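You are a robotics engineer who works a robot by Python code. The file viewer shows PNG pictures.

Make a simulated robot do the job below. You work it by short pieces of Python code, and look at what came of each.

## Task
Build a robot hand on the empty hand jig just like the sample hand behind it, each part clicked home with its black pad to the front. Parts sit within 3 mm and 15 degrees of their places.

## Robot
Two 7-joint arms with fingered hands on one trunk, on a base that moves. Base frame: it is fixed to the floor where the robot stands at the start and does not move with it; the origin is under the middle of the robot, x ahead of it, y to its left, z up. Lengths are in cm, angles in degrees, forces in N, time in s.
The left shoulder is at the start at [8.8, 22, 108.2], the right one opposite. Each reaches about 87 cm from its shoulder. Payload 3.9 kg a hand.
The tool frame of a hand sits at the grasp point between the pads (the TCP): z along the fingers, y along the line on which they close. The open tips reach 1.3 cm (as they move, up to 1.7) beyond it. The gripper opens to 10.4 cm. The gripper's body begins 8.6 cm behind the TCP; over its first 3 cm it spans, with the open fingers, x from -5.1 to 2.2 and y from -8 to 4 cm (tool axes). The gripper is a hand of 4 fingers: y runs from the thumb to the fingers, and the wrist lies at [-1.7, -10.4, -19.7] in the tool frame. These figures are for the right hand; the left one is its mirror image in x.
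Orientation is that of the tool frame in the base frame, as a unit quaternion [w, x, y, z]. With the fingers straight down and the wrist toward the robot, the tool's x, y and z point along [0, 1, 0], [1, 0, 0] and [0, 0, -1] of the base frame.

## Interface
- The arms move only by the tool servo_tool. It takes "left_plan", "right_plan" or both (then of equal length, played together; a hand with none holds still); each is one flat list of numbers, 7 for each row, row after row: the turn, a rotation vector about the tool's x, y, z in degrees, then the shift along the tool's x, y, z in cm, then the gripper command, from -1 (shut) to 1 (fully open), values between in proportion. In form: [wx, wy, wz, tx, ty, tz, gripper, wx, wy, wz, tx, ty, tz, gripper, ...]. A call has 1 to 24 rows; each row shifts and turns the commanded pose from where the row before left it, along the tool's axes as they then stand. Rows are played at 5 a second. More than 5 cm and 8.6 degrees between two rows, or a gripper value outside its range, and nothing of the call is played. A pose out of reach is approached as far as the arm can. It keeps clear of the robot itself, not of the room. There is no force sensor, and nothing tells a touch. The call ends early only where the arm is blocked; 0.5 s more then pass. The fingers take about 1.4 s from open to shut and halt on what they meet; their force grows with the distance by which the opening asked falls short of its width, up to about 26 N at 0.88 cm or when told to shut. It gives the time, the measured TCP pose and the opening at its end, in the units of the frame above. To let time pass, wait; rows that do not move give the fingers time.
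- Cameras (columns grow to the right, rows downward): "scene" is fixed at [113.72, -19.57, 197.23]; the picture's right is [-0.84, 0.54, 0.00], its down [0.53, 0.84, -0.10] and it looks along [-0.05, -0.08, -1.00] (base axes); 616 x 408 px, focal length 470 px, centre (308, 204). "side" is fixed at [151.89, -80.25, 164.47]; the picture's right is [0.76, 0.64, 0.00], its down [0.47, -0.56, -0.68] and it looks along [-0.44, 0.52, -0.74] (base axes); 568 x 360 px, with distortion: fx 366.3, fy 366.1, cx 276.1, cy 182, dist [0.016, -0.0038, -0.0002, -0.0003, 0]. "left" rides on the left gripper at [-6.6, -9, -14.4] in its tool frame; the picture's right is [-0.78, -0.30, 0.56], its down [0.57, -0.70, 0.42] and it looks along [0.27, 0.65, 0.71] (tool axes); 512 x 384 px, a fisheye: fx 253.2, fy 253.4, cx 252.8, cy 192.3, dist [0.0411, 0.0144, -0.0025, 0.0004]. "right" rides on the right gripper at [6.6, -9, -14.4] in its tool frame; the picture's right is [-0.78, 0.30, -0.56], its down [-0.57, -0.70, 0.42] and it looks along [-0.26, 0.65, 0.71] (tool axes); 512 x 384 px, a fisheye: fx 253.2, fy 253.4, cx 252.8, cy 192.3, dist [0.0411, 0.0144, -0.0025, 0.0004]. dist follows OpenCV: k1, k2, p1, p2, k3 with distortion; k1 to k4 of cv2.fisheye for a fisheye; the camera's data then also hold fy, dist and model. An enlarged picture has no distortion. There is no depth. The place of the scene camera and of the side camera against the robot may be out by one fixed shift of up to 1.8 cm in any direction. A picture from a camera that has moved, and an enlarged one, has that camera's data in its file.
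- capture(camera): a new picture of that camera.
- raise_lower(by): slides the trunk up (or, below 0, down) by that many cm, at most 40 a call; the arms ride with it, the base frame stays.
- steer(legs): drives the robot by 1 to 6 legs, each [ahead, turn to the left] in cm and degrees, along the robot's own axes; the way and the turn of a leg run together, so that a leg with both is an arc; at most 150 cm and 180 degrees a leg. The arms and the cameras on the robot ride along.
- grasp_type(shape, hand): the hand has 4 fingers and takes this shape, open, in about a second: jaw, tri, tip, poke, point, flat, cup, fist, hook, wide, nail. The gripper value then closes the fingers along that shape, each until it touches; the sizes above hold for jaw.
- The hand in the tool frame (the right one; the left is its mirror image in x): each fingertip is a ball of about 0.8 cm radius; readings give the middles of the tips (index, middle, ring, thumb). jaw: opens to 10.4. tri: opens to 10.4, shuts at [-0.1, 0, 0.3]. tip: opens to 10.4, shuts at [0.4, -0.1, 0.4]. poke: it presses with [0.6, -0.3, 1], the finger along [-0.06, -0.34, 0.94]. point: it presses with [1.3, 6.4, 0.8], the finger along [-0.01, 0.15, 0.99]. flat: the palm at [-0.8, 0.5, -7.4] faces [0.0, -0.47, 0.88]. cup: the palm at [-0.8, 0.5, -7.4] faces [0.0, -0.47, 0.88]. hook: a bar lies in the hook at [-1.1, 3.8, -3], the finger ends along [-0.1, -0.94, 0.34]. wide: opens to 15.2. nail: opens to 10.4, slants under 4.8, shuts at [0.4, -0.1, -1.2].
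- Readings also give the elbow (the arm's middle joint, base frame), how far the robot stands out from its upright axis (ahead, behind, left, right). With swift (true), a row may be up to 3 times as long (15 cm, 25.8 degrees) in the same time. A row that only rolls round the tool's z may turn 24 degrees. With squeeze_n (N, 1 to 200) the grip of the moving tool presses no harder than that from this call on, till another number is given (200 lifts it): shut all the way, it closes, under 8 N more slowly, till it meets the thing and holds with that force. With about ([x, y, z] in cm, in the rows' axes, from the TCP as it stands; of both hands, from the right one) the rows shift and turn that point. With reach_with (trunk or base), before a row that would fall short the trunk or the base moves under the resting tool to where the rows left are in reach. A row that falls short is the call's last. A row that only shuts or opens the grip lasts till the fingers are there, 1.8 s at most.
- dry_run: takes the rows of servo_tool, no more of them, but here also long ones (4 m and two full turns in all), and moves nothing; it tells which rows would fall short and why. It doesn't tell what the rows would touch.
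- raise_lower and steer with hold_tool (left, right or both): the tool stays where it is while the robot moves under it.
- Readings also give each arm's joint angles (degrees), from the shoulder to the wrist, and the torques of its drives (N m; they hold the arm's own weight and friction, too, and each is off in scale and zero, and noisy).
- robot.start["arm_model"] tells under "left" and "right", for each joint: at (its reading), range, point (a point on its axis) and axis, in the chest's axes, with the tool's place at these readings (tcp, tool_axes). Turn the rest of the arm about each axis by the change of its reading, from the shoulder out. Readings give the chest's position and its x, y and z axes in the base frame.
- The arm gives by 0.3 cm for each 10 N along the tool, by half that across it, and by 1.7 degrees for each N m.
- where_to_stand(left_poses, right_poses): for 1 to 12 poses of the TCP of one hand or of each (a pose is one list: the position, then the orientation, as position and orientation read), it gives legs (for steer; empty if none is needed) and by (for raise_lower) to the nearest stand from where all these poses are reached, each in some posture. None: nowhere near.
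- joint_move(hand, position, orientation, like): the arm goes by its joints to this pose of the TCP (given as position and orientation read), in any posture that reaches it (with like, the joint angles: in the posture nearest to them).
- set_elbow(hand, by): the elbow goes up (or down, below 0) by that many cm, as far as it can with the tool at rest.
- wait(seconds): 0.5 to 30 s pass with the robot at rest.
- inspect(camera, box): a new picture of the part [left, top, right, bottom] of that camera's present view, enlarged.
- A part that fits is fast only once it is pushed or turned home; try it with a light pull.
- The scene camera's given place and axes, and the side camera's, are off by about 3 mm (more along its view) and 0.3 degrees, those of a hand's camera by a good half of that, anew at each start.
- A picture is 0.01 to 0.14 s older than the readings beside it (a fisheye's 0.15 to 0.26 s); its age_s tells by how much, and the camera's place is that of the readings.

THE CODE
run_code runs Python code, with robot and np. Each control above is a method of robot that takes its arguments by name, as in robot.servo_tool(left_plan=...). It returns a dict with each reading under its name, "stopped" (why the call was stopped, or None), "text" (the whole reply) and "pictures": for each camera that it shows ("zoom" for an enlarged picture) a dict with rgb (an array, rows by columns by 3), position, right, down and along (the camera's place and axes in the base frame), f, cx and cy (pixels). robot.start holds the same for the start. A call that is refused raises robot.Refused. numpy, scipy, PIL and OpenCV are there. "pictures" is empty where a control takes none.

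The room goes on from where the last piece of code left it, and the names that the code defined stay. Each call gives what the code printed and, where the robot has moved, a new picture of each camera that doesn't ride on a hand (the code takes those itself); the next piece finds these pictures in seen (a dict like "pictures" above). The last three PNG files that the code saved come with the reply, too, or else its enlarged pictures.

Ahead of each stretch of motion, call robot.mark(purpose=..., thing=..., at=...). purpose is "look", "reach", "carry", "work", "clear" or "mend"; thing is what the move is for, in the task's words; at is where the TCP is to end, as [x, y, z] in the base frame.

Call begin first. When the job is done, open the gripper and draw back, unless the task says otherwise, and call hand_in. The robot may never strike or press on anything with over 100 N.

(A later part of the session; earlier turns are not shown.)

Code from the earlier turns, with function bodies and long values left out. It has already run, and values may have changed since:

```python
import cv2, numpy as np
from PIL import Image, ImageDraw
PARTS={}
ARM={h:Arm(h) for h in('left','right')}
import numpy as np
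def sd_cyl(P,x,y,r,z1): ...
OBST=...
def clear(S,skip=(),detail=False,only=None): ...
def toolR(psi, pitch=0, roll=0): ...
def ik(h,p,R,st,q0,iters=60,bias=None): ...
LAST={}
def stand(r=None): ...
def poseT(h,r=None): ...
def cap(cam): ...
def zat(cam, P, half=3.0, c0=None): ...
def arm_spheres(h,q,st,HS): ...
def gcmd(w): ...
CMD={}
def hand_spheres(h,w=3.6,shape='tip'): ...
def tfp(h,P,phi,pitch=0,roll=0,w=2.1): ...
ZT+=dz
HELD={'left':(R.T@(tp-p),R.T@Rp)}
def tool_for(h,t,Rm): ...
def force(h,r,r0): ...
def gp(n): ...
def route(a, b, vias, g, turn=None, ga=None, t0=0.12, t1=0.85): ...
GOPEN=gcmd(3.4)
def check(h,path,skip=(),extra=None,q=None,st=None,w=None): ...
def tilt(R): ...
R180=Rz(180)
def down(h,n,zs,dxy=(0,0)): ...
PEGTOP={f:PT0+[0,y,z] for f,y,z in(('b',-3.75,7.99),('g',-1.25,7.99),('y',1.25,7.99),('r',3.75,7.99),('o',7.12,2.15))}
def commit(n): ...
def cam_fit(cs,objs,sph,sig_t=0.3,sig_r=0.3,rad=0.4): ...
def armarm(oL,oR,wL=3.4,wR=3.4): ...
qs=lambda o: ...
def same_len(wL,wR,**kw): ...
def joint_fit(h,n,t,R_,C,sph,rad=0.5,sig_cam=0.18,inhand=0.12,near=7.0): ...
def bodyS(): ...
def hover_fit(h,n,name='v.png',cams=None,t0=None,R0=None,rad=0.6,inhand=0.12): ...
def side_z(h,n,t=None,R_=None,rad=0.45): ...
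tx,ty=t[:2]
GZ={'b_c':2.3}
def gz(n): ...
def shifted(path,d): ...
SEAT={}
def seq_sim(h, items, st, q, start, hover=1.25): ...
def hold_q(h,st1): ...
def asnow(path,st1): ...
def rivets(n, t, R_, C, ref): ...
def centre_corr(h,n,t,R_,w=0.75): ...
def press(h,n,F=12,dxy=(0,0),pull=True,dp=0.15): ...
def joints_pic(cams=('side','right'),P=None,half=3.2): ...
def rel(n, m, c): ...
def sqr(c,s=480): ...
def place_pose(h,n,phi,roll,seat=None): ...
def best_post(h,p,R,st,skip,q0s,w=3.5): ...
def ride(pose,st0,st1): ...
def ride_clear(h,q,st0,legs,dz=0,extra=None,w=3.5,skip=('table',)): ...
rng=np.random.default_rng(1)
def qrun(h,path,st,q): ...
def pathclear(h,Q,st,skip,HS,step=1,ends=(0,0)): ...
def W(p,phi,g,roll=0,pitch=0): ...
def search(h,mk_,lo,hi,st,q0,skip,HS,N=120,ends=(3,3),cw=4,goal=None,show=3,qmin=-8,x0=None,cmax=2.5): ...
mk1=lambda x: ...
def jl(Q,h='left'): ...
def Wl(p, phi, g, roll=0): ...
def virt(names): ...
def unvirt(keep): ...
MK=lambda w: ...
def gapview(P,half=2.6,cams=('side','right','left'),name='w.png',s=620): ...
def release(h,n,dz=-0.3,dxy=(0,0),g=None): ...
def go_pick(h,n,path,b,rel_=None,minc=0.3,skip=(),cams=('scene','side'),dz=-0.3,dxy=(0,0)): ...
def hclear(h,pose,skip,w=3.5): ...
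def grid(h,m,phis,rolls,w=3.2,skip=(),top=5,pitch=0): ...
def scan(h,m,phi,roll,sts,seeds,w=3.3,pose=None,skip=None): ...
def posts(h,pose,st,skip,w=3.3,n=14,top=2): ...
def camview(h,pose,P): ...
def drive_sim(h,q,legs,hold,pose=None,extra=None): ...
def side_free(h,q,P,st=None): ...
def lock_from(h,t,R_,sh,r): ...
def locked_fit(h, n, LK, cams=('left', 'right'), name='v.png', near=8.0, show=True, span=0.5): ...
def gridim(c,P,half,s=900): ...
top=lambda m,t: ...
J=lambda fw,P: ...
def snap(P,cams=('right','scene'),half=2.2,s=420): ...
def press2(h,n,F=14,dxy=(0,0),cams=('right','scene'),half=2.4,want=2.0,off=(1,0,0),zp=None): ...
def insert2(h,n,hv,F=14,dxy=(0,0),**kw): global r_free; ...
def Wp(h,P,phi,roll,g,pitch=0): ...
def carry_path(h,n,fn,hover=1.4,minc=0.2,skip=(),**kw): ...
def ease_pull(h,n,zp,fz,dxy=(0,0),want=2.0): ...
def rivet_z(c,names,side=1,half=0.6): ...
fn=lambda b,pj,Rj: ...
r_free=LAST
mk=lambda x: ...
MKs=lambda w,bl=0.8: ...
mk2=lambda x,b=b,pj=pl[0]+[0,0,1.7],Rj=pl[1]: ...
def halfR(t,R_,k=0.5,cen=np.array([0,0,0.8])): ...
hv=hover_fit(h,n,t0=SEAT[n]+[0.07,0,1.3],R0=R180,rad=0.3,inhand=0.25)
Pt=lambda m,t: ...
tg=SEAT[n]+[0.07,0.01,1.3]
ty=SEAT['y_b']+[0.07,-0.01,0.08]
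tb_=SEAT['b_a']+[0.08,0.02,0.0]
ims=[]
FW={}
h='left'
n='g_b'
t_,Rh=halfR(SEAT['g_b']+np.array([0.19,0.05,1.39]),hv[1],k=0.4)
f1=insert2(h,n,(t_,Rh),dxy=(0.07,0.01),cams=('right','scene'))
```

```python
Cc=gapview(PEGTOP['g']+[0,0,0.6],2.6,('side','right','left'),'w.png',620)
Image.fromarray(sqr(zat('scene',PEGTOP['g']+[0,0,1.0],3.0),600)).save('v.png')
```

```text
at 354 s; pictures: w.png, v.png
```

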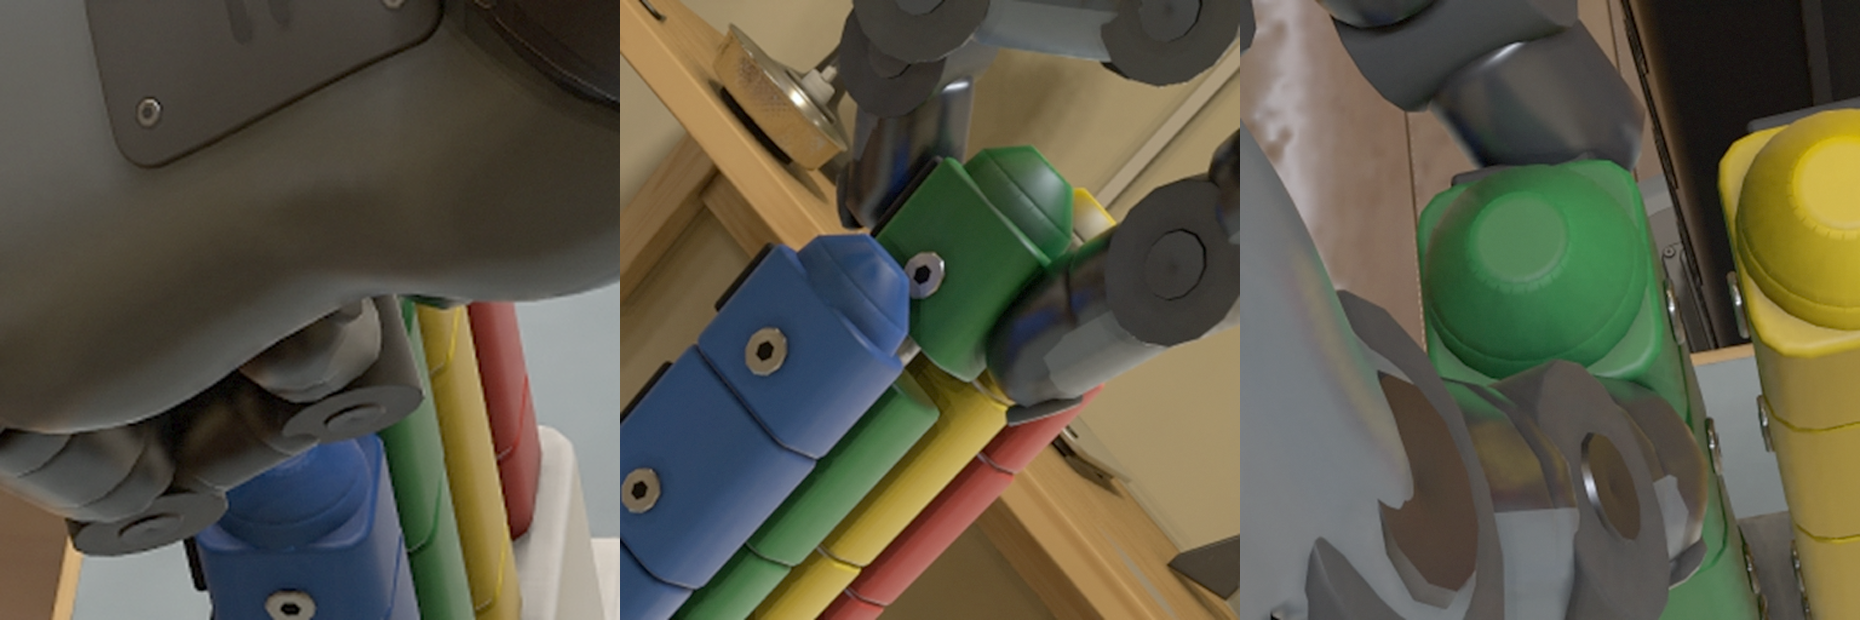

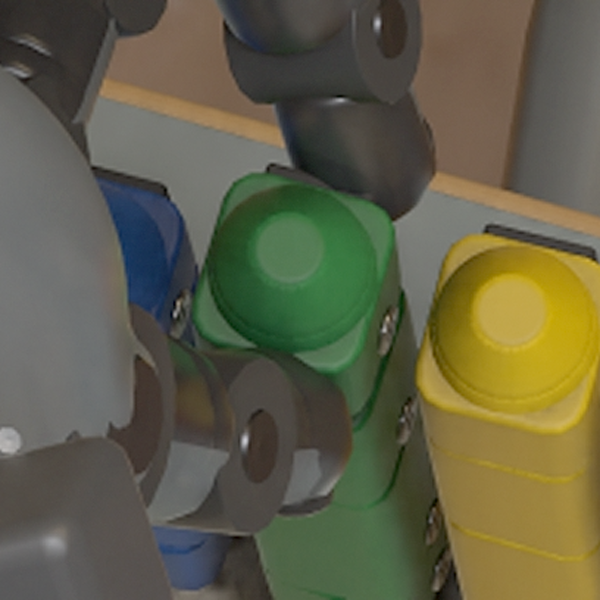

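```python
tg=tool_for('left',PEGTOP['g'],R180)
z_now=0.25+0.21
gtop=PEGTOP['g']+[0.07,0.01,z_now+PARTS['g_b']['top']-ZT]; ytop=np.array([-0.1,1.35,107.95])
griv=PEGTOP['g']+[0.07,0.01-1.03,z_now+0.59]; briv=np.array([-0.09,-4.65,104.48])
ims=[];FW={}
for cam,P,pts in [('scene',(gtop+ytop)/2-[0,0,0.5],[gtop,ytop,griv+[0,2.06,0],SEAT['g_a']+[0.08,1.05,0.59]]),('left',(gtop+ytop)/2,[gtop,ytop]),('right',(griv+briv)/2,[griv,briv,SEAT['b_b']+[0.08,-1.02,0.59]])]:
    c=zat(cam,P,3.2); im,bk,fw=gridim(c,P,2.6,640); im=np.ascontiguousarray(im)
    for p in pts:
        u,v=fw(p)[0]; cv2.drawMarker(im,(int(round(u)),int(round(v))),(255,0,255),cv2.MARKER_CROSS,14,1); print(cam,p.round(2),round(u),round(v))
    print(J(fw,pts[0]).round(0)); FW[cam]=(fw,pts); ims.append(im)
Image.fromarray(np.hstack(ims)).save('w.png')
```

```text
scene [ -0.1   -1.13 107.73] 170 263
scene [ -0.1    1.35 107.95] 462 337
scene [ -0.1  -0.1 106.1] 307 362
scene [ -0.09  -0.09 102.93] 335 481
[[-36. 118. -11.]
 [115.  33. -40.]]
left [ -0.1   -1.13 107.73] 173 353
left [ -0.1    1.35 107.95] 470 286
[[ 13. 119. -21.]
 [109. -21. -53.]]
right [ -0.1   -2.16 106.1 ] 444 262
right [ -0.09  -4.65 104.48] 192 379
right [ -0.09  -4.66 102.26] -12 608
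[[  75.   35.   97.]
 [  87.   24. -106.]]
at 354 s; pictures: w.png
```

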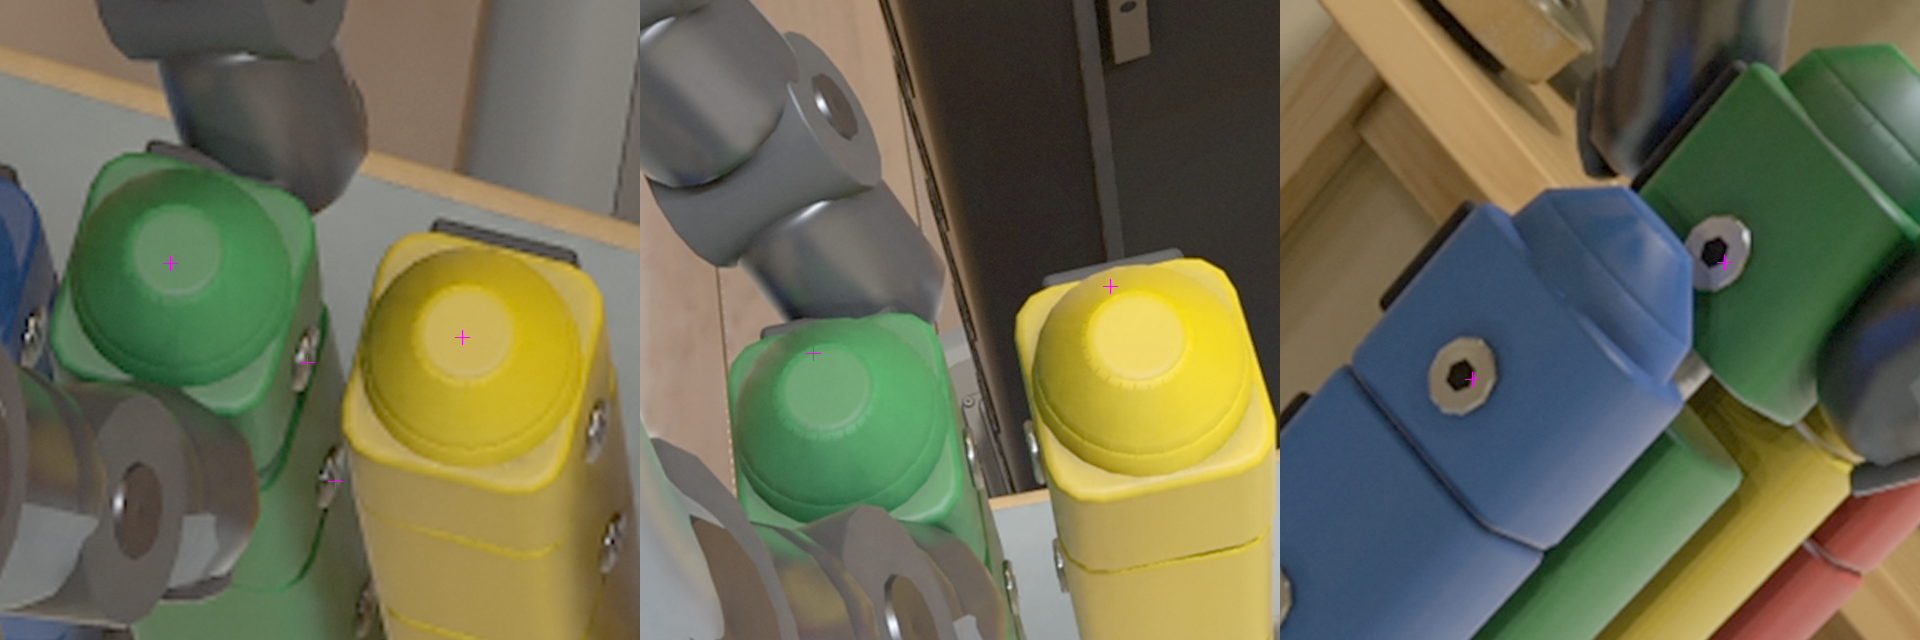

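```python
dxy=(0.11,0.02)
r=down(h,n,[0.05,-0.15,-0.35],dxy); fz=force(h,r,r_free); print(fz,(poseT(h)[0]-CMD[h][0]).round(2),r['left_fingertips'][0],r['left_fingertips'][3])
Image.fromarray(snap(PEGTOP['g']+[0.5,0,0.3],('right','scene'),2.4)).save('w.png')
```

```text
[ 0.1 -0.  -8.9] [-0.1  -0.06  0.32] [-0.7, 1.49, 0.4] [-0.05, -1.58, 0.39]
at 355 s; pictures: scene, side, w.png
```

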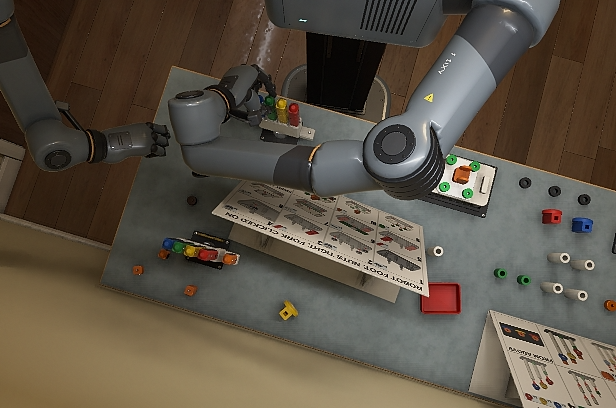

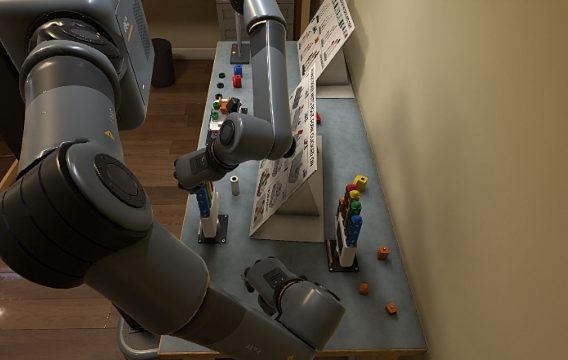

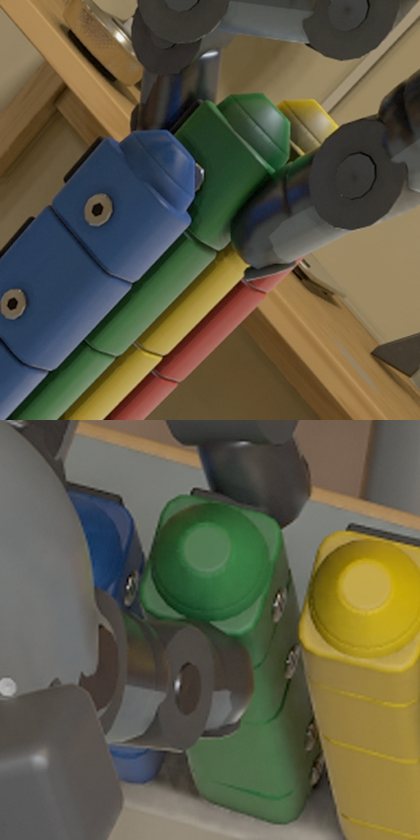

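```python
dxy=(0.07,0.0)
r=down(h,n,[-0.5,-0.62],dxy); fz=force(h,r,r_free); print(fz,(poseT(h)[0]-CMD[h][0]).round(2))
im1=snap(PEGTOP['g']+[0.5,0,0.3],('right','scene'),2.0,460)
f1=ease_pull(h,n,-0.62,fz,dxy)
print((poseT(h)[0]-CMD[h][0]).round(2))
im2=snap(PEGTOP['g']+[0.5,0,0.3],('right','scene'),2.0,460)
Image.fromarray(np.hstack([im1,im2])).save('w.png')
```

```text
[ -0.5  -1.  -12.7] [ 0.02 -0.05  0.49]
eased at -0.26: force [ 0.7 -0.7 -6.4]
pulled at -0.06: force [ 1.3 -0.6 -3.2]
pulled at 0.11: force [ 2.3 -0.9  1.3]
[-0.13  0.08 -0.08]
at 357 s; pictures: scene, side, w.png
```

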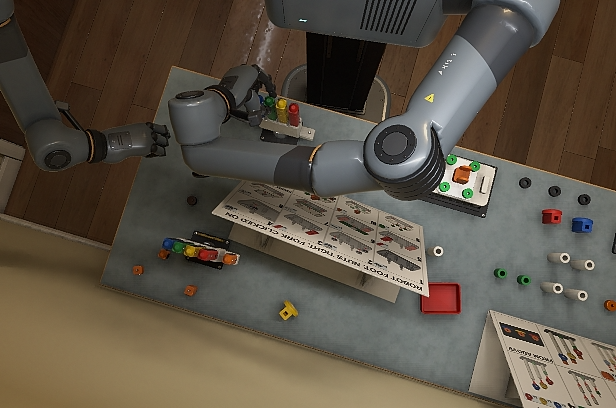

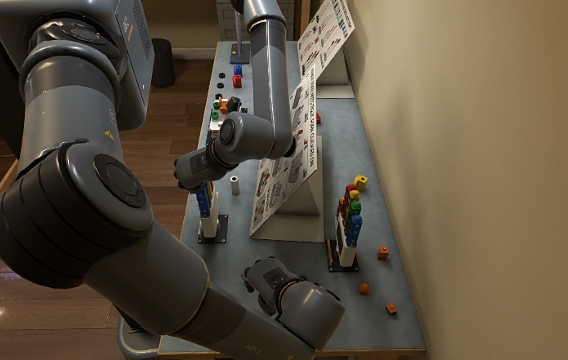

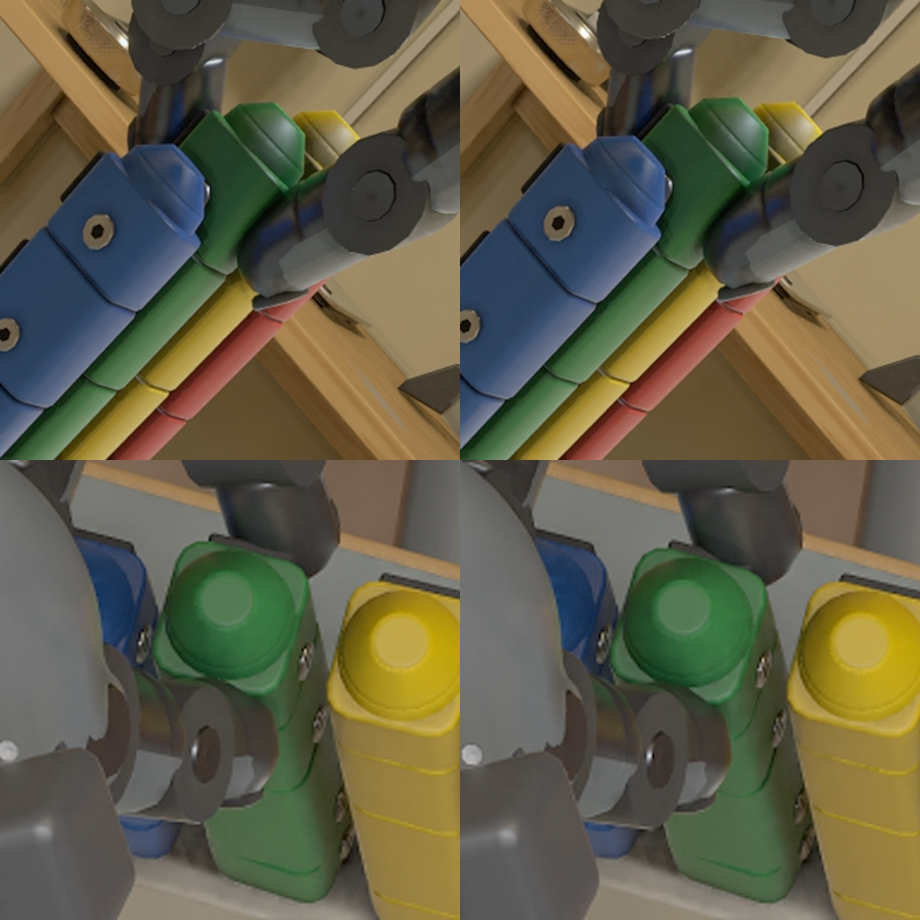

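```python
commit('g_b')
print(OBST.keys(), GOPEN)
```

```text
dict_keys(['table', 'wall', 'card', 'cardrib', 'cardbase', 'card2', 'sample', 'samplethumb', 'samplebase', 'samplelabel', 'signal', 'brown', 'tube1', 'tube2', 'gtube1', 'gtube2', 'tubes', 'signals', 'ring', 'scrap', 'footplate', 'foot', 'fork', 'posts', 'jig', 'o_a', 'o_b', 'o_c', 'palm', 'Bb', 'Bg', 'Br', 'By']) -0.34615384615384615
at 357 s; pictures: none, as the robot has not moved
```

```python
GZ['o_a']=1.0; GZ['o_b']=1.0
st=stand(); print(st, ARM['right'].lo if hasattr(ARM['right'],'lo') else robot.start['arm_model']['right'])
PL={}
for m,phi,roll,q0 in [('o_a',-60,31,[84,11,-121,86,-55,68,91]),('o_c',1,54,[78,2,-118,72,-56,90,107]),('o_b',81,13,[93,30,-124,108,-46,48,81])]:
    b,pl=place_pose('right',m,phi,roll); q,ok=ik('right',*pl,st,np.array(q0,float),200)
    S,_,_,P=arm_spheres('right',q,st,hand_spheres('right',2.1)); PL[m]=(b,pl,q,S)
    print(m,ok,q.round(),'tcp',pl[0].round(1),'wrist',P[5].round(1),'el',P[3].round(1),'cam',camview('right',pl,[SEAT[m]]))
    for cam in('scene','side'):
        o=cap(cam)['position']
        for Pq in (SEAT[m]+[0,0,0.3],SEAT[m]+[1,1,0.3],SEAT[m]+[1,-1,0.3]):
            v=Pq-o; u=v/np.linalg.norm(v); C_=S[:,:3]-o; tt=C_@u; d=np.linalg.norm(C_-tt[:,None]*u,axis=1)-S[:,3]; print('    ',cam,o.round(),round(d.min(),1),d.argmin(),end='')
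        print()
```

```text
[-22.4    9.56   7.65 136.48] {'at': [65.86, 85.5, -30.59, 99.74, -96.2, 87.35, -149.5], 'range': [[-66.0, 170.0], [-23.0, 147.0], [-147.0, 147.0], [2.0, 144.0], [-164.0, 164.0], [-115.0, 115.0], [-172.0, 172.0]], 'point': [[6.98, -15.35, 0.01], [8.85, -21.94, 1.17], [11.78, -30.03, 2.3], [20.94, -47.84, 6.46], [30.13, -44.87, 12.34], [44.2, -27.81, 21.61], [47.51, -27.81, 17.22]], 'axis': [[-0.0001, -0.9553, 0.2956], [-0.4087, -0.2697, -0.8719], [0.3373, -0.9323, 0.1303], [-0.522, -0.0701, 0.85], [0.7151, 0.5073, 0.481], [-0.4058, 0.8615, -0.3053], [0.6017, 0.0004, -0.7987]], 'slides': [False, False, False, False, False, False, False], 'tcp': [54.64, -26.12, 1.96], 'tool_axes': [[-0.0005, 1.0, 0.0002], [1.0, 0.0005, -0.0001], [-0.0001, 0.0002, -1.0]]}
o_a True [  83.   15. -123.   89.  -56.   65.   91.] tcp [-0.3  7.7 92. ] wrist [  9.2  18.7 108.9] el [ 17.3  -5.  132.3] cam (array([  7.,   9., 108.]), [(243, 248, 0.8)])
     scene [ 26.  15. 197.] 0.7 50     scene [ 26.  15. 197.] 0.2 50     scene [ 26.  15. 197.] 0.5 50
     side [ 15. -56. 165.] 1.0 50     side [ 15. -56. 165.] -0.2 50     side [ 15. -56. 165.] 0.8 50
o_c True [  78.    6. -119.   76.  -57.   88.  107.] tcp [-0.3  7.7 95. ] wrist [  9.1  24.  106.9] el [ 15.4  -1.8 128.7] cam (array([  7.,  15., 110.]), [(256, 257, 0.1)])
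     scene [ 26.  15. 197.] 0.3 50     scene [ 26.  15. 197.] -0.1 49     scene [ 26.  15. 197.] 0.1 50
     side [ 15. -56. 165.] 1.4 50     side [ 15. -56. 165.] 0.2 50     side [ 15. -56. 165.] 1.7 50
o_b True [  93.   33. -126.  110.  -48.   46.   81.] tcp [-0.3  7.7 97.3] wrist [ 10.9  11.3 116.3] el [ 18.4 -12.5 139.9] cam (array([  7.,   3., 113.]), [(239, 247, 0.9)])
     scene [ 26.  15. 197.] -1.4 41     scene [ 26.  15. 197.] -1.7 62     scene [ 26.  15. 197.] -0.6 42
     side [ 15. -56. 165.] 0.9 50     side [ 15. -56. 165.] -0.1 50     side [ 15. -56. 165.] 0.6 50
at 357 s; pictures: none, as the robot has not moved
```

```python
h='left'; HSL=hand_spheres('left',3.4); pts=[SEAT['o_a']+[0,0,0.3],SEAT['o_c']+[0,0,0.3],SEAT['o_b']+[0,0,0.3]]
def occl(o,P,S):
    v=P-o; L=np.linalg.norm(v); u=v/L; C_=S[:,:3]-o; tt=C_@u; d=np.linalg.norm(C_-tt[:,None]*u,axis=1)-S[:,3]; return d[(tt>0)&(tt<L)].min() if ((tt>0)&(tt<L)).any() else 9
res=[]
for i in range(5000):
    P=np.array([rng.uniform(-18,-4),rng.uniform(16,36),rng.uniform(88,102)]); phi=rng.uniform(-110,-20); pitch=rng.uniform(0,45); roll=rng.uniform(-30,30)
    R=toolR(phi,pitch,roll); S=np.c_[HSL[:,:3]@R.T+P,HSL[:,3]]
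    c=clear(S).min()
    if c<3.5: continue
    col=(np.hypot(S[:,0]-st[0],S[:,1]-st[1])-S[:,3]).min()
    if col<15: continue
    rr=min((np.linalg.norm(S[:,None,:3]-PL[m][3][None,:,:3],axis=2)-S[:,None,3]-PL[m][3][None,:,3]).min() for m in PL)
    if rr<6: continue
    o,v=camview('left',(P,R),pts)
    if not all(50<a<462 and 45<b<340 and oc>1.5 for a,b,oc in v): continue
    o=P+R@np.array([-6.6,-9,-14.4]); d=o-pts[1]; el=np.degrees(np.arctan2(d[2],np.hypot(d[0],d[1]))); az=np.degrees(np.arctan2(d[1],d[0]))
    oc=[round(occl(o,p,PL[m][3]),1) for p,m in zip(pts,PL)]
    res.append((np.linalg.norm(d)+0.25*abs(el)-3*min(min(oc),0.8),P.round(1),round(phi),round(pitch),round(roll),'d %.0f el %.0f az %.0f'%(np.linalg.norm(d),el,az),v,oc,'c %.1f col %.0f rr %.0f'%(c,col,rr)))
res.sort(key=lambda r:r[0]); print(len(res))
for r in res[:14]: print(r)
print({k:v for k,v in LAST.items() if 'stand' in k or 'out' in k})
```

```text
Traceback (most recent call last):
  File "code230", line 8, in <module>
    c=clear(S).min()
      ~~~~~^^^
  File "code19", line 91, in clear
    v=f(S[:,:3])-S[:,3]; i=v.argmin(); d[k]=(v[i],i)
      ~^^^^^^^^^
  File "code101", line 6, in <lambda>
    tx,ty=t[:2]; OBST['tube1']=lambda P:sd_cyl(P,tx,ty,1.0,91.45)
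                                        ~~~~~~^^^^^^^^^^^^^^^^^^^
ValueError: operands could not be broadcast together with shapes (54,) (3,)
at 357 s; pictures: none, as the robot has not moved
```

```python
print(tx,ty)
OBST['tube1']=lambda P:sd_cyl(P,4.91,12.66,1.0,91.45)
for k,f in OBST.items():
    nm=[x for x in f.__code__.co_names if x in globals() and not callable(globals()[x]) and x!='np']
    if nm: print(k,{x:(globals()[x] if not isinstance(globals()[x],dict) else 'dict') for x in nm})
```

```text
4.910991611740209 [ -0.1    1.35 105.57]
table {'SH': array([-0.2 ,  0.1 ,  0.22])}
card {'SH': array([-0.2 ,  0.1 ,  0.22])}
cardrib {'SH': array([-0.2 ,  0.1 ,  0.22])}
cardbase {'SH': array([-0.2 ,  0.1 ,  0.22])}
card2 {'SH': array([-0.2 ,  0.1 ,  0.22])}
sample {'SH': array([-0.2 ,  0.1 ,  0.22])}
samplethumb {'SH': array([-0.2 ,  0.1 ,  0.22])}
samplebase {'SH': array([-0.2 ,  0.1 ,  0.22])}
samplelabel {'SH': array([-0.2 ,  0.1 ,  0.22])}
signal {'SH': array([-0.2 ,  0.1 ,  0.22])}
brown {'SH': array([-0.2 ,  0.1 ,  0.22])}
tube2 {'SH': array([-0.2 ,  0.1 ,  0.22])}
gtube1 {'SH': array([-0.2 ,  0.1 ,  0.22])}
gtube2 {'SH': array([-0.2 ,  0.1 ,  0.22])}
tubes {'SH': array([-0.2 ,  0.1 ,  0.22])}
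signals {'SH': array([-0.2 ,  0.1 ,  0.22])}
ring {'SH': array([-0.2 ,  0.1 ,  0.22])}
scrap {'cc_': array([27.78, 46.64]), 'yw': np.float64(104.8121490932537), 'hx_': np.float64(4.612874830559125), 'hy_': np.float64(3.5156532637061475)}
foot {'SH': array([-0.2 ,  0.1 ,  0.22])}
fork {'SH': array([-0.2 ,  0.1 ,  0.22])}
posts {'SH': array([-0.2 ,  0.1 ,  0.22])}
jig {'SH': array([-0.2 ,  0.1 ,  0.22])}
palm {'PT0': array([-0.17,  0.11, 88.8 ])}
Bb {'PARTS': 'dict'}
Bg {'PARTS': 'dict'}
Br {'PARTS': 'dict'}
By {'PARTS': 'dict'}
at 357 s; pictures: none, as the robot has not moved
```

```python
res=[]
for i in range(6000):
    P=np.array([rng.uniform(-18,-2),rng.uniform(16,38),rng.uniform(88,102)]); phi=rng.uniform(-120,-20); pitch=rng.uniform(0,45); roll=rng.uniform(-30,30)
    R=toolR(phi,pitch,roll); S=np.c_[HSL[:,:3]@R.T+P,HSL[:,3]]
    c=clear(S).min()
    if c<3.5: continue
    col=(np.hypot(S[:,0]-st[0],S[:,1]-st[1])-S[:,3]).min()
    if col<15: continue
    rr=min((np.linalg.norm(S[:,None,:3]-PL[m][3][None,:,:3],axis=2)-S[:,None,3]-PL[m][3][None,:,3]).min() for m in PL)
    if rr<6: continue
    o,v=camview('left',(P,R),pts)
    if not all(50<a<462 and 45<b<340 and oc>1.5 for a,b,oc in v): continue
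    o=P+R@np.array([-6.6,-9,-14.4]); d=o-pts[1]; el=np.degrees(np.arctan2(d[2],np.hypot(d[0],d[1]))); az=np.degrees(np.arctan2(d[1],d[0]))
    oc=[round(occl(o,p,PL[m][3]),1) for p,m in zip(pts,PL)]
    res.append((round(np.linalg.norm(d)+0.25*abs(el)-3*min(min(oc),0.8),1),P.round(1),round(phi),round(pitch),round(roll),'d %.0f el %.0f az %.0f'%(np.linalg.norm(d),el,az),v,np.array(oc),'c %.1f col %.0f rr %.0f'%(c,col,rr)))
res.sort(key=lambda r:r[0]); print(len(res))
for r in res[:14]: print(r)
print({k:v for k,v in LAST.items() if 'stand' in k or 'out' in k})
```

```text
812
(np.float64(33.4), array([-9.8, 26.4, 92.1]), -31, 43, 9, 'd 34 el 5 az 144', [(354, 128, 5.1), (346, 120, 5.1), (326, 99, 5.0)], array([0.7, 1.5, 0.6]), 'c 4.8 col 17 rr 8')
(np.float64(33.4), array([-6.8, 28.8, 92.4]), -46, 33, 21, 'd 34 el 7 az 136', [(334, 93, 5.1), (325, 85, 5.0), (301, 69, 4.9)], array([0.7, 1.1, 0.8]), 'c 4.3 col 19 rr 8')
(np.float64(33.7), array([-9.7, 27.9, 92.2]), -26, 41, 7, 'd 34 el 6 az 144', [(368, 113, 5.1), (360, 104, 5.1), (341, 83, 5.1)], array([0.7, 1.4, 0.6]), 'c 4.9 col 17 rr 9')
(np.float64(34.4), array([-10.2,  31.7,  95.3]), -22, 42, 21, 'd 34 el 8 az 145', [(414, 74, 5.9), (405, 65, 5.9), (381, 46, 5.8)], array([0.7, 1.3, 0.5]), 'c 5.9 col 16 rr 12')
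(np.float64(34.5), array([-11.5,  28. ,  90.3]), -31, 37, 12, 'd 35 el 4 az 145', [(336, 97, 5.1), (328, 89, 5.0), (307, 70, 4.9)], array([0.7, 1.6, 0.6]), 'c 4.8 col 18 rr 10')
(np.float64(34.8), array([-11.1,  24. ,  88.9]), -27, 40, -29, 'd 36 el 4 az 135', [(298, 166, 3.5), (295, 155, 3.7), (288, 131, 3.9)], array([0.9, 1.3, 0.8]), 'c 3.7 col 17 rr 8')
(np.float64(35.1), array([-11.4,  26.4,  92.9]), -34, 32, 19, 'd 34 el 9 az 148', [(330, 100, 5.0), (321, 93, 4.9), (298, 76, 4.7)], array([0.6, 1.4, 0.4]), 'c 6.8 col 15 rr 8')
(np.float64(35.2), array([-10.1,  26.9,  90.4]), -49, 20, 20, 'd 35 el 9 az 140', [(269, 93, 4.1), (259, 87, 4.0), (235, 73, 3.9)], array([0.5, 1. , 0.6]), 'c 4.2 col 16 rr 8')
(np.float64(35.3), array([-4.7, 27.5, 93.8]), -59, 39, 15, 'd 35 el 8 az 127', [(334, 142, 4.8), (325, 134, 4.7), (305, 116, 4.5)], array([0.5, 0.6, 0.9]), 'c 4.0 col 22 rr 6')
(np.float64(35.3), array([-9.3, 29.1, 92.9]), -45, 32, 24, 'd 36 el 7 az 139', [(328, 96, 5.0), (318, 89, 4.9), (295, 74, 4.7)], array([0.7, 1.1, 0.7]), 'c 5.7 col 19 rr 9')
(np.float64(35.3), array([-10.,  26.,  95.]), -50, 41, 24, 'd 35 el 7 az 142', [(341, 145, 4.9), (332, 138, 4.8), (310, 123, 4.5)], array([0.7, 1.2, 0.6]), 'c 7.5 col 16 rr 7')
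(np.float64(35.3), array([-5.9, 29.9, 93.8]), -40, 35, 15, 'd 34 el 10 az 134', [(362, 97, 5.1), (354, 89, 5.1), (332, 70, 5.1)], array([0.4, 0.8, 0.8]), 'c 3.6 col 20 rr 8')
(np.float64(35.5), array([-11.6,  26.3,  88. ]), -41, 35, 0, 'd 37 el 3 az 138', [(288, 124, 4.0), (282, 116, 4.0), (266, 96, 4.0)], array([0.9, 1.4, 0.7]), 'c 3.5 col 18 rr 10')
(np.float64(35.7), array([-10.1,  29.2,  90.1]), -47, 29, 19, 'd 37 el 5 az 138', [(296, 93, 4.6), (287, 86, 4.5), (266, 71, 4.3)], array([0.9, 1.3, 0.7]), 'c 3.7 col 19 rr 10')
{"left joints allow a turn about the tool's z of": [20.0, -70.0], 'stands out': [42.8, 23.8, 30.0, 59.0]}
at 357 s; pictures: none, as the robot has not moved
```

```python
h='left'; qL=np.array(LAST['left_joint angles']); aL=(CMD['left'][0]+[0,0,-0.3],CMD['left'][1])
def mkL(x):
    end=(np.array([x[0],x[1],x[2]]),toolR(x[3],x[4],x[5]))
    up=aL[0]+aL[1]@np.array([0,0,-1.0])*2.0+[0,0,2.6]
    W=[(aL[0],aL[1],GOPEN)]+route((up,aL[1]),end,[[x[6],x[7],x[8]]],GOPEN,turn=130)
    return MK(W)
def goalL(q):
    p,R=fkT('left',q,st) if 'fkT' in globals() else (None,None)
    return 0
keep=dict(OBST)
rL=search('left',mkL,[-10,27,92,-55,28,10,-6,10,106],[-6,30,95,-40,40,22,4,24,116],st,qL,(),hand_spheres('left',3.4),N=60,ends=(3,0),cmax=3)
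pL=rL[6]; o,s=check('left',pL); print(camview('left',pL[-1][:2],pts)); 
for i in range(0,len(o),2): print(i,pL[i][0].round(1),o[i][1].round(),o[i][2][:2],o[i][4].round())
```

```text
sc -9.7 [-8.0, 27.0, 94.0, -55.0, 40.0, 21.0, 3.0, 12.0, 116.0] dq 28 m 3 c 2.5 23 rows; end [-63.  53. -32. 120.  -3.  39. -16.]
  sc -10.1 [-8.0, 28.0, 93.0, -55.0, 40.0, 22.0, 1.0, 15.0, 116.0] dq 27 m 2 c 2.2 23 rows; end [-63.  52. -32. 119.  -3.  40. -16.]
  sc -10.1 [-7.0, 28.0, 94.0, -52.0, 40.0, 20.0, 1.0, 16.0, 114.0] dq 26 m 2 c 2.2 23 rows; end [-63.  54. -32. 121.   0.  38. -17.]
   23 rows ok [(0.5, 'Bg', 26), (1.2, 'By', 26), (1.63, 'Bb', 26), (3.4, 'Br', 50)] body 5.7 q [-63.  53. -32. 120.  -3.  39. -16.] el [-43.  48. 129.] maxdq 28.0 margin 3
(array([-25.,  32.,  96.]), [(333, 138, 4.8), (324, 131, 4.7), (303, 115, 4.5)])
0 [  0.   -1.6 107.1] [  96.   -2. -100.   77.  -46.   81.   97.] [(0.5, 'Bg', 26), (1.2, 'By', 26)] [ 11.  23. 137.]
2 [  0.2  -1.  110.5] [ 97.   4. -97.  82. -45.  80. 100.] [(2.56, 'By', 26), (2.61, 'Bg', 26)] [ 12.  26. 139.]
4 [  1.1   3.1 112.5] [ 93.  21. -95.  97. -44.  72. 104.] [(3.9, 'By', 26), (4.64, 'Br', 26)] [ 13.  35. 139.]
6 [  1.9   7.6 114.3] [ 87.  40. -93. 110. -45.  64. 106.] [(6.74, 'Br', 26), (7.09, 'By', 26)] [ 10.  45. 139.]
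8 [  2.4  11.8 115.4] [ 80.  59. -91. 122. -44.  56. 105.] [(9.44, 'Br', 26), (10.45, 'By', 26)] [  4.  53. 139.]
10 [  0.9  14.6 112.2] [ 68.  74. -93. 132. -48.  43.  99.] [(8.92, 'Br', 26), (10.72, 'By', 26)] [ -3.  58. 138.]
12 [ -0.8  17.1 108.4] [ 50.  88. -93. 139. -45.  29.  82.] [(9.59, 'Br', 26), (11.87, 'By', 25)] [-11.  61. 137.]
14 [ -2.5  19.7 104.7] [ -5.  92. -57. 141. -37.  21.  56.] [(11.3, 'fork', 15), (11.62, 'Br', 23)] [-22.  61. 135.]
16 [ -4.3  22.3 101. ] [-43.  83. -36. 139. -17.  20.  19.] [(10.12, 'foot', 47), (11.06, 'fork', 63)] [-31.  59. 134.]
18 [-6.  24.9 97.2] [-59.  64. -30. 130. -15.  29.   2.] [(7.11, 'foot', 47), (9.52, 'table', 50)] [-40.  53. 131.]
20 [-7.3 26.7 94.6] [-62.  57. -32. 123.  -4.  36. -13.] [(6.34, 'foot', 40), (6.8, 'table', 50)] [-42.  50. 130.]
22 [-7.7 27.3 93.7] [-63.  53. -32. 120.  -3.  39. -16.] [(5.77, 'foot', 40), (5.79, 'table', 50)] [-43.  48. 129.]
at 357 s; pictures: none, as the robot has not moved
```

```python
res=[]
for i in range(9000):
    P=np.array([rng.uniform(-10,4),rng.uniform(20,40),rng.uniform(88,104)]); phi=rng.uniform(-120,-10); pitch=rng.uniform(0,50); roll=rng.uniform(-40,40)
    R=toolR(phi,pitch,roll); S=np.c_[HSL[:,:3]@R.T+P,HSL[:,3]]
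    o=P+R@np.array([-6.6,-9,-14.4]); d=o-pts[1]; el=np.degrees(np.arctan2(d[2],np.hypot(d[0],d[1]))); az=np.degrees(np.arctan2(d[1],d[0]))
    if az<112 or el>32: continue
    c=clear(S).min()
    if c<3.5: continue
    rr=min((np.linalg.norm(S[:,None,:3]-PL[m][3][None,:,:3],axis=2)-S[:,None,3]-PL[m][3][None,:,3]).min() for m in PL)
    if rr<5: continue
    o_,v=camview('left',(P,R),pts)
    if not all(40<a<472 and 35<b<350 and oc>1.5 for a,b,oc in v): continue
    oc=[round(occl(o,p,PL[m][3]),1) for p,m in zip(pts,PL)]
    if min(oc)<0.2: continue
    w=P+R@np.array([1.7,-10.4,-19.7]); sh=np.array([-16.6,32.6,137.7])
    res.append((round(-np.linalg.norm(w-sh)-0.7*(w[0]-sh[0])+0.6*np.linalg.norm(d),1),P.round(1),round(phi),round(pitch),round(roll),'d %.0f el %.0f az %.0f'%(np.linalg.norm(d),el,az),v[1],np.array(oc),'c %.1f rr %.0f'%(c,rr),w.round()))
res.sort(key=lambda r:r[0]); print(len(res))
for r in res[:12]: print(r, posts('left',(r[1],toolR(*r[2:5])),st,(),n=6,top=1))
```

```text
144
(np.float64(-19.6), array([-8.1, 25.3, 94.8]), -26, 48, -37, 'd 37 el 9 az 127', (320, 218, 3.5), array([0.5, 0.6, 0.9]), 'c 4.4 rr 6', array([-18.,  45.,  97.])) [(6.0, (10.18, 'foot'), [-41, 63, -46, 109, -2, 56, 28], 25)]
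(np.float64(-19.2), array([-3.7, 27.7, 91.6]), -38, 46, 30, 'd 28 el -2 az 140', (363, 58, 5.6), array([0.9, 1.9, 0.8]), 'c 3.6 rr 6', array([-25.,  33.,  97.])) [(6.0, (14.17, 'footplate'), [12, 61, -112, 101, -100, -89, 120], 26)]
(np.float64(-18.9), array([-9.9, 22.5, 89.9]), -26, 27, -37, 'd 34 el 12 az 131', (289, 147, 3.7), array([0.3, 0.6, 0.8]), 'c 3.8 rr 6', array([-18.,  41.,  98.])) [(6.0, (10.65, 'foot'), [-40, 64, -50, 114, -2, 32, 36], 26)]
(np.float64(-18.3), array([-8.3, 27.1, 95.4]), -28, 49, -35, 'd 38 el 9 az 126', (328, 217, 3.7), array([0.4, 0.5, 0.9]), 'c 3.9 rr 8', array([-19.,  47.,  97.])) [(6.0, (10.42, 'foot'), [-40, 67, -46, 109, 1, 58, 26], 26)]
(np.float64(-17.8), array([-8.3, 24.7, 97.5]), -28, 50, -38, 'd 37 el 12 az 127', (314, 241, 2.8), array([0.3, 0.5, 0.9]), 'c 6.3 rr 6', array([-18.,  45.,  99.])) [(np.float64(6.0), (10.11, 'foot'), [-9, 82, -85, 119, 25, 60, 6], 25)]
(np.float64(-17.2), array([-6.6, 27.1, 95.7]), -41, 49, -16, 'd 37 el 10 az 126', (337, 199, 4.4), array([0.3, 0.4, 0.9]), 'c 4.2 rr 7', array([-18.,  46., 100.])) [(6.0, (10.53, 'foot'), [-31, 79, -59, 119, 18, 52, 1], 25)]
(np.float64(-17.0), array([-1.6, 27.8, 93.3]), -31, 40, 17, 'd 28 el 8 az 135', (392, 70, 5.8), array([0.5, 0.9, 0.8]), 'c 3.8 rr 5', array([-21.,  35., 101.])) [(6.0, (12.39, 'foot'), [25, 68, -121, 113, -91, -82, 124], 26)]
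(np.float64(-16.9), array([-3.9, 26.7, 96.2]), -22, 44, -28, 'd 34 el 15 az 126', (376, 199, 5.1), array([0.2, 0.4, 0.9]), 'c 4.2 rr 5', array([-18.,  44., 101.])) [(np.float64(5.8), (10.86, 'foot'), [-44, 70, -44, 122, 17, 43, 12], 22)]
(np.float64(-16.6), array([-7.7, 29.7, 95.5]), -44, 49, -16, 'd 40 el 9 az 123', (331, 195, 4.2), array([0.2, 0.2, 1. ]), 'c 3.7 rr 10', array([-18.,  49., 100.])) [(np.float64(4.9), (10.53, 'foot'), [-54, 52, -3, 116, 149, -61, -120], 12)]
(np.float64(-15.5), array([-9.9, 27. , 90.3]), -10, 41, -28, 'd 36 el 5 az 138', (360, 151, 5.1), array([0.8, 1.2, 0.7]), 'c 3.6 rr 9', array([-26.,  41.,  96.])) [(6.0, (17.98, 'foot'), [14, 71, -122, 119, 67, 77, -29], 25)]
(np.float64(-15.5), array([-6.2, 28.1, 95.2]), -75, 47, 34, 'd 37 el 2 az 127', (337, 158, 4.7), array([0.9, 0.9, 1. ]), 'c 4.1 rr 7', array([-20.,  45., 100.])) [(np.float64(6.0), (12.98, 'foot'), [-41, 73, -51, 118, 15, 53, -32], 25)]
(np.float64(-14.9), array([-9.3, 32.1, 94.4]), -34, 43, -26, 'd 43 el 10 az 124', (332, 182, 4.4), array([0.2, 0.3, 1. ]), 'c 3.6 rr 12', array([-19.,  51., 100.])) [(6.0, (12.15, 'foot'), [-40, 79, -48, 112, 11, 57, 18], 26)]
at 357 s; pictures: none, as the robot has not moved
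```

```python
def mkL(x):
    end=(np.array([x[0],x[1],x[2]]),toolR(x[3],x[4],x[5]))
    up=aL[0]+aL[1]@np.array([0,0,-1.0])*2.0+[0,0,2.6]
    W=[(aL[0],aL[1],GOPEN)]+route((up,aL[1]),end,[[x[6],x[7],x[8]],[x[9],x[10],x[11]]],GOPEN,turn=150) if False else [(aL[0],aL[1],GOPEN)]+route((aL[0],aL[1]),end,[up,[x[6],x[7],x[8]],[x[9],x[10],x[11]],end[0]+[0,0,0.01]],GOPEN,turn=150)[1:]
    return MK(W)
rL=search('left',mkL,[-10,24,93,-34,42,-42,-2,8,104,-8,18,98],[-7.5,27,97,-24,50,-32,12,22,116,8,30,110],st,qL,(),hand_spheres('left',3.4),N=90,ends=(3,0),cmax=3)
pL=rL[6]; o,s=check('left',pL); print(camview('left',pL[-1][:2],pts)); 
for i in range(0,len(o),2): print(i,pL[i][0].round(1),o[i][1].round(),o[i][2][:2],o[i][4].round())
```

```text
sc 17.3 [-8.0, 24.0, 97.0, -30.0, 49.0, -42.0, 10.0, 8.0, 116.0, -6.0, 25.0, 101.0] dq 12 m 16 c 2.8 23 rows; end [ -6.  79. -85. 115.  20.  60.  14.]
  sc 17.0 [-9.0, 24.0, 97.0, -29.0, 47.0, -40.0, 12.0, 11.0, 116.0, -4.0, 26.0, 101.0] dq 13 m 16 c 2.9 23 rows; end [ -8.  81. -85. 119.  23.  57.  10.]
  sc 16.9 [-9.0, 24.0, 96.0, -30.0, 48.0, -41.0, 12.0, 11.0, 116.0, -4.0, 25.0, 102.0] dq 13 m 16 c 2.8 23 rows; end [ -7.  80. -86. 116.  21.  59.  11.]
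   23 rows ok [(0.48, 'Bg', 26), (1.19, 'By', 26), (1.62, 'Bb', 26), (2.83, 'card', 15)] body 5.8 q [ -6.  79. -85. 115.  20.  60.  14.] el [-24.  60. 128.] maxdq 12.0 margin 19
(array([-21.,  37., 100.]), [(300, 249, 1.8), (299, 238, 2.2), (295, 214, 2.0)])
0 [  0.   -1.6 107.1] [  96.   -2. -100.   76.  -46.   81.   97.] [(0.48, 'Bg', 26), (1.19, 'By', 26)] [ 11.  23. 137.]
2 [  1.   -1.3 110.6] [ 97.   2. -97.  79. -44.  83.  99.] [(2.47, 'Bg', 26), (2.48, 'By', 26)] [ 12.  25. 139.]
4 [  4.3   2.  112.7] [ 93.  14. -96.  82. -39.  82. 102.] [(4.26, 'By', 26), (5.32, 'Bg', 26)] [ 13.  31. 138.]
6 [  7.8   5.5 114.6] [ 88.  26. -95.  85. -34.  81. 104.] [(8.05, 'card', 15), (8.29, 'By', 26)] [ 12.  38. 138.]
8 [  9.3   8.9 115.1] [ 82.  38. -94.  91. -31.  76. 106.] [(6.37, 'card', 15), (10.68, 'Br', 26)] [ 10.  45. 137.]
10 [  6.4  12.2 112.3] [ 71.  53. -94. 104. -30.  65. 104.] [(2.83, 'card', 15), (7.41, 'cardrib', 15)] [  5.  52. 134.]
12 [  3.4  15.5 109.5] [ 58.  67. -93. 114. -28.  55.  96.] [(7.19, 'card', 15), (7.72, 'cardrib', 15)] [ -2.  57. 133.]
14 [  0.4  18.8 106.6] [ 41.  79. -91. 122. -20.  48.  80.] [(7.11, 'fork', 15), (11.13, 'Br', 26)] [-10.  60. 132.]
16 [ -2.6  22.1 103.8] [ 21.  87. -87. 125.  -7.  47.  56.] [(4.37, 'fork', 15), (8.41, 'foot', 15)] [-17.  61. 133.]
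18 [ -5.6  24.8 100.7] [  5.  88. -85. 122.   9.  53.  32.] [(3.22, 'fork', 63), (6.75, 'foot', 16)] [-21.  61. 133.]
20 [-7.6 24.6 97.7] [ -3.  82. -85. 118.  17.  57.  18.] [(4.51, 'fork', 54), (5.19, 'foot', 54)] [-23.  61. 130.]
22 [-8.3 24.3 96.6] [ -6.  79. -85. 115.  20.  60.  14.] [(5.1, 'foot', 53), (5.67, 'fork', 53)] [-24.  60. 128.]
at 357 s; pictures: none, as the robot has not moved
```

```python
grid('right','o_a',range(-80,-54,3),range(15,50,4),w=3.3,top=8)
for phi,roll in [(-60,31),(-66,31),(-69,35)]:
    b,pl=place_pose('right','o_a',phi,roll)
    print(phi,roll,hclear('right',b,('o_a',),3.3)[:3],hclear('right',pl,(),3.4)[:3])
    print('  pick',posts('right',b,st,('o_a',),top=3)); print('  place',posts('right',pl,st,(),top=3))
```

```text
o_a (1.42, -59, 31, [(1.42, 'o_b', 30), (1.59, 'sample', 50), (4.59, 'wall', 9)], np.float64(1.23))
o_a (1.35, -56, 27, [(1.35, 'sample', 49), (1.41, 'o_b', 30), (4.48, 'wall', 9)], np.float64(1.28))
o_a (1.35, -56, 31, [(1.35, 'o_b', 30), (1.44, 'sample', 50), (4.48, 'wall', 9)], np.float64(1.23))
o_a (np.float64(1.17), -65, 35, [(1.34, 'sample', 50), (1.39, 'o_b', 29), (4.82, 'wall', 9)], np.float64(0.87))
o_a (np.float64(1.17), -62, 35, [(1.25, 'sample', 50), (1.36, 'o_b', 29), (4.7, 'wall', 9)], np.float64(0.87))
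o_a (np.float64(1.17), -59, 35, [(1.24, 'sample', 50), (1.35, 'o_b', 29), (4.59, 'wall', 9)], np.float64(0.87))
o_a (np.float64(1.17), -56, 35, [(1.3, 'o_b', 30), (1.32, 'sample', 50), (4.48, 'wall', 9)], np.float64(0.87))
o_a (1.04, -62, 31, [(1.04, 'sample', 49), (1.49, 'o_b', 29), (4.71, 'wall', 9)], np.float64(1.23))
-60 31 [(0.12, 'table', 9), (1.45, 'o_b', 30), (1.52, 'sample', 49)] [(0.74, 'palm', 33), (1.7, 'Br', 9), (3.56, 'tube1', 30)]
  pick [(3.3, (1.26, 'sample'), [12, 49, -45, 82, -1, -56, 145], 27), (np.float64(2.1), (1.27, 'sample'), [46, 64, -81, 78, -154, 50, -26], 10)]
  place [(6.0, (8.43, 'Br'), [59, 25, -96, 110, 95, -87, -60], 28), (np.float64(4.0), (2.03, 'card'), [83, 15, -123, 89, -56, 65, 92], 24)]
-66 31 [(0.08, 'sample', 49), (0.12, 'table', 9), (1.55, 'o_b', 29)] [(0.75, 'palm', 33), (1.93, 'Br', 9), (3.22, 'tube1', 23)]
  pick [(1.8, (-0.17, 'sample'), [6, 6, 3, 75, -31, -54, 109], 29), (np.float64(0.8), (-0.17, 'sample'), [48, 62, -84, 77, -152, 54, -22], 12), (np.float64(0.8), (-0.18, 'sample'), [69, 57, -132, 86, 23, -48, -160], 12)]
  place [(6.0, (7.48, 'card'), [53, 27, -90, 111, 92, -90, -57], 25), (3.0, (1.04, 'card'), [81, 18, -121, 90, -57, 65, 95], 26)]
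-69 35 [(0.12, 'table', 9), (0.49, 'sample', 49), (1.45, 'o_b', 29)] [(0.75, 'palm', 33), (1.82, 'Br', 33), (2.8, 'tube1', 23)]
  pick [(2.2, (0.24, 'sample'), [5, 3, 7, 74, -36, -50, 113], 26), (np.float64(1.6), (0.23, 'sample'), [66, 58, -130, 86, 20, -50, -155], 17), (np.float64(1.0), (0.23, 'sample'), [7, -7, 34, 86, 154, 46, -102], 10)]
  place [(6.0, (6.7, 'card'), [55, 26, -92, 108, 95, -90, -54], 25), (2.3, (0.31, 'card'), [79, 17, -120, 87, -56, 68, 98], 27)]
at 357 s; pictures: none, as the robot has not moved
```

```python
rL=search('left',mkL,[-9.5,23,94,-34,44,-40,-1,8,108,-8,18,100],[-8,25,97,-26,50,-35,5,18,116,2,26,110],st,qL,(),hand_spheres('left',3.4),N=90,ends=(3,0),cmax=4.2,cw=3)
pL=rL[6]; o,s=check('left',pL); print(camview('left',pL[-1][:2],pts))
h='right'; n='o_a'; qR=np.array(LAST['right_joint angles']); aR=CMD['right']; print(aR[0],qR)
bA=tfp('right',gp('o_a'),-60,0,31); gA=gcmd(3.3)
def mkR(x):
    pre=bA[0]+np.array([x[0],x[1],x[2]])
    W=route(aR,(pre,bA[1]),[aR[0]+[0.01,0,0],[x[3],x[4],x[5]],pre+[-0.01,0,0]],gA,turn=-180)+[(bA[0]+[0,0,2.0],bA[1],gA),(bA[0],bA[1],gA)]
    return MK(W)
rR=search('right',mkR,[-1,-4,4,18,-40,90],[1,0,9,38,-22,108],st,qR,('o_a','table'),hand_spheres('right',3.3),N=90,ends=(1,3),cmax=2)
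pR=rR[6]; o,s=check('right',pR,skip=('o_a','table'))
for i in list(range(0,len(o),3))+[len(o)-1]: print(i,pR[i][0].round(1),o[i][1].round(),o[i][2][:2],o[i][4].round())
```

```text
sc 15.2 [-9.0, 24.0, 96.0, -32.0, 50.0, -40.0, 4.0, 9.0, 116.0, -1.0, 26.0, 107.0] dq 12 m 16 c 3.0 23 rows; end [  2.  79. -95. 116.  24.  61.   7.]
  sc 15.1 [-9.0, 24.0, 97.0, -31.0, 50.0, -40.0, 5.0, 10.0, 116.0, -1.0, 25.0, 108.0] dq 13 m 16 c 3.1 23 rows; end [  2.  80. -95. 117.  25.  61.   6.]
  sc 14.9 [-9.0, 24.0, 96.0, -28.0, 50.0, -40.0, 5.0, 8.0, 115.0, 0.0, 25.0, 106.0] dq 12 m 16 c 3.1 24 rows; end [ -3.  79. -92. 116.  26.  61.   4.]
   23 rows ok [(0.5, 'Bg', 26), (1.2, 'By', 26), (1.64, 'Bb', 26), (3.13, 'fork', 63)] body 5.7 q [  2.  79. -95. 116.  24.  61.   7.] el [-22.  60. 128.] maxdq 12.0 margin 20
(array([-21.,  37.,  99.]), [(297, 249, 1.6), (295, 239, 2.1), (291, 214, 1.7)])
[ 13. -24.  96.] [  64.2   95.3 -122.9   93.5  -25.2   63.3   29.8]
  sc 7.8 [-0.0, -4.0, 8.0, 38.0, -22.0, 102.0] dq 19 m 18 c 2.5 31 rows; end [ 18.  55. -57.  83.   3. -55. 154.]
  sc 7.8 [1.0, -3.0, 6.0, 38.0, -24.0, 102.0] dq 18 m 17 c 2.1 31 rows; end [ 19.  56. -59.  83.   4. -55. 155.]
  sc 6.4 [0.0, -3.0, 7.0, 38.0, -22.0, 101.0] dq 21 m 23 c 2.3 31 rows; end [ 14.  52. -50.  82.   1. -56. 149.]
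   31 rows ok [(1.26, 'sample', 16), (1.44, 'o_b', 47), (4.63, 'wall', 26), (6.77, 'samplebase', 47)] body 23.0 q [ 18.  55. -57.  83.   3. -55. 154.] el [  0. -32. 120.] maxdq 19.0 margin 18
0 [ 13.4 -24.   96.1] [  64.   95. -123.   93.  -24.   62.   31.] [(13.92, 'brown', 50), (15.4, 'sample', 51)] [ -0. -38. 141.]
3 [ 16.4 -23.7  96.8] [  64.   96. -122.   94.  -16.   57.   41.] [(12.03, 'brown', 26), (12.29, 'sample', 34)] [ -1. -38. 141.]
6 [ 20.5 -23.4  97.8] [  64.   98. -122.   96.   -6.   47.   54.] [(9.33, 'sample', 34), (10.95, 'brown', 26)] [ -1. -38. 142.]
9 [ 24.6 -23.1  98.7] [  65.  100. -121.  100.    3.   34.   67.] [(6.98, 'sample', 20), (11.86, 'brown', 26)] [ -2. -38. 142.]
12 [ 28.6 -22.8  99.7] [  66.  100. -119.  105.   14.   20.   77.] [(6.04, 'sample', 20), (12.15, 'o_b', 26)] [ -2. -38. 142.]
15 [ 32.7 -22.4 100.6] [ 48. 100. -95. 111.  37.  -0.  76.] [(6.88, 'sample', 26), (10.43, 'wall', 27)] [ -3. -39. 141.]
18 [ 36.8 -22.1 101.6] [ 24.  95. -63. 110.  28. -18. 101.] [(6.55, 'wall', 20), (7.06, 'sample', 47)] [ -3. -39. 138.]
21 [ 38.9 -23.4  99.4] [ 18.  86. -56. 107.  19. -34. 123.] [(5.17, 'wall', 20), (7.32, 'sample', 47)] [ -3. -39. 133.]
24 [ 40.1 -25.3  95.9] [ 16.  76. -53. 102.  14. -49. 141.] [(4.96, 'wall', 23), (5.48, 'sample', 67)] [ -2. -37. 128.]
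27 [ 40.9 -24.3  90.4] [ 17.  62. -54.  91.   8. -57. 151.] [(2.48, 'sample', 16), (4.32, 'o_b', 49)] [ -1. -34. 122.]
30 [ 41.  -22.8  86.3] [ 18.  55. -57.  83.   3. -55. 154.] [(1.26, 'sample', 16), (1.44, 'o_b', 47)] [  0. -32. 120.]
30 [ 41.  -22.8  86.3] [ 18.  55. -57.  83.   3. -55. 154.] [(1.26, 'sample', 16), (1.44, 'o_b', 47)] [  0. -32. 120.]
at 357 s; pictures: none, as the robot has not moved
```

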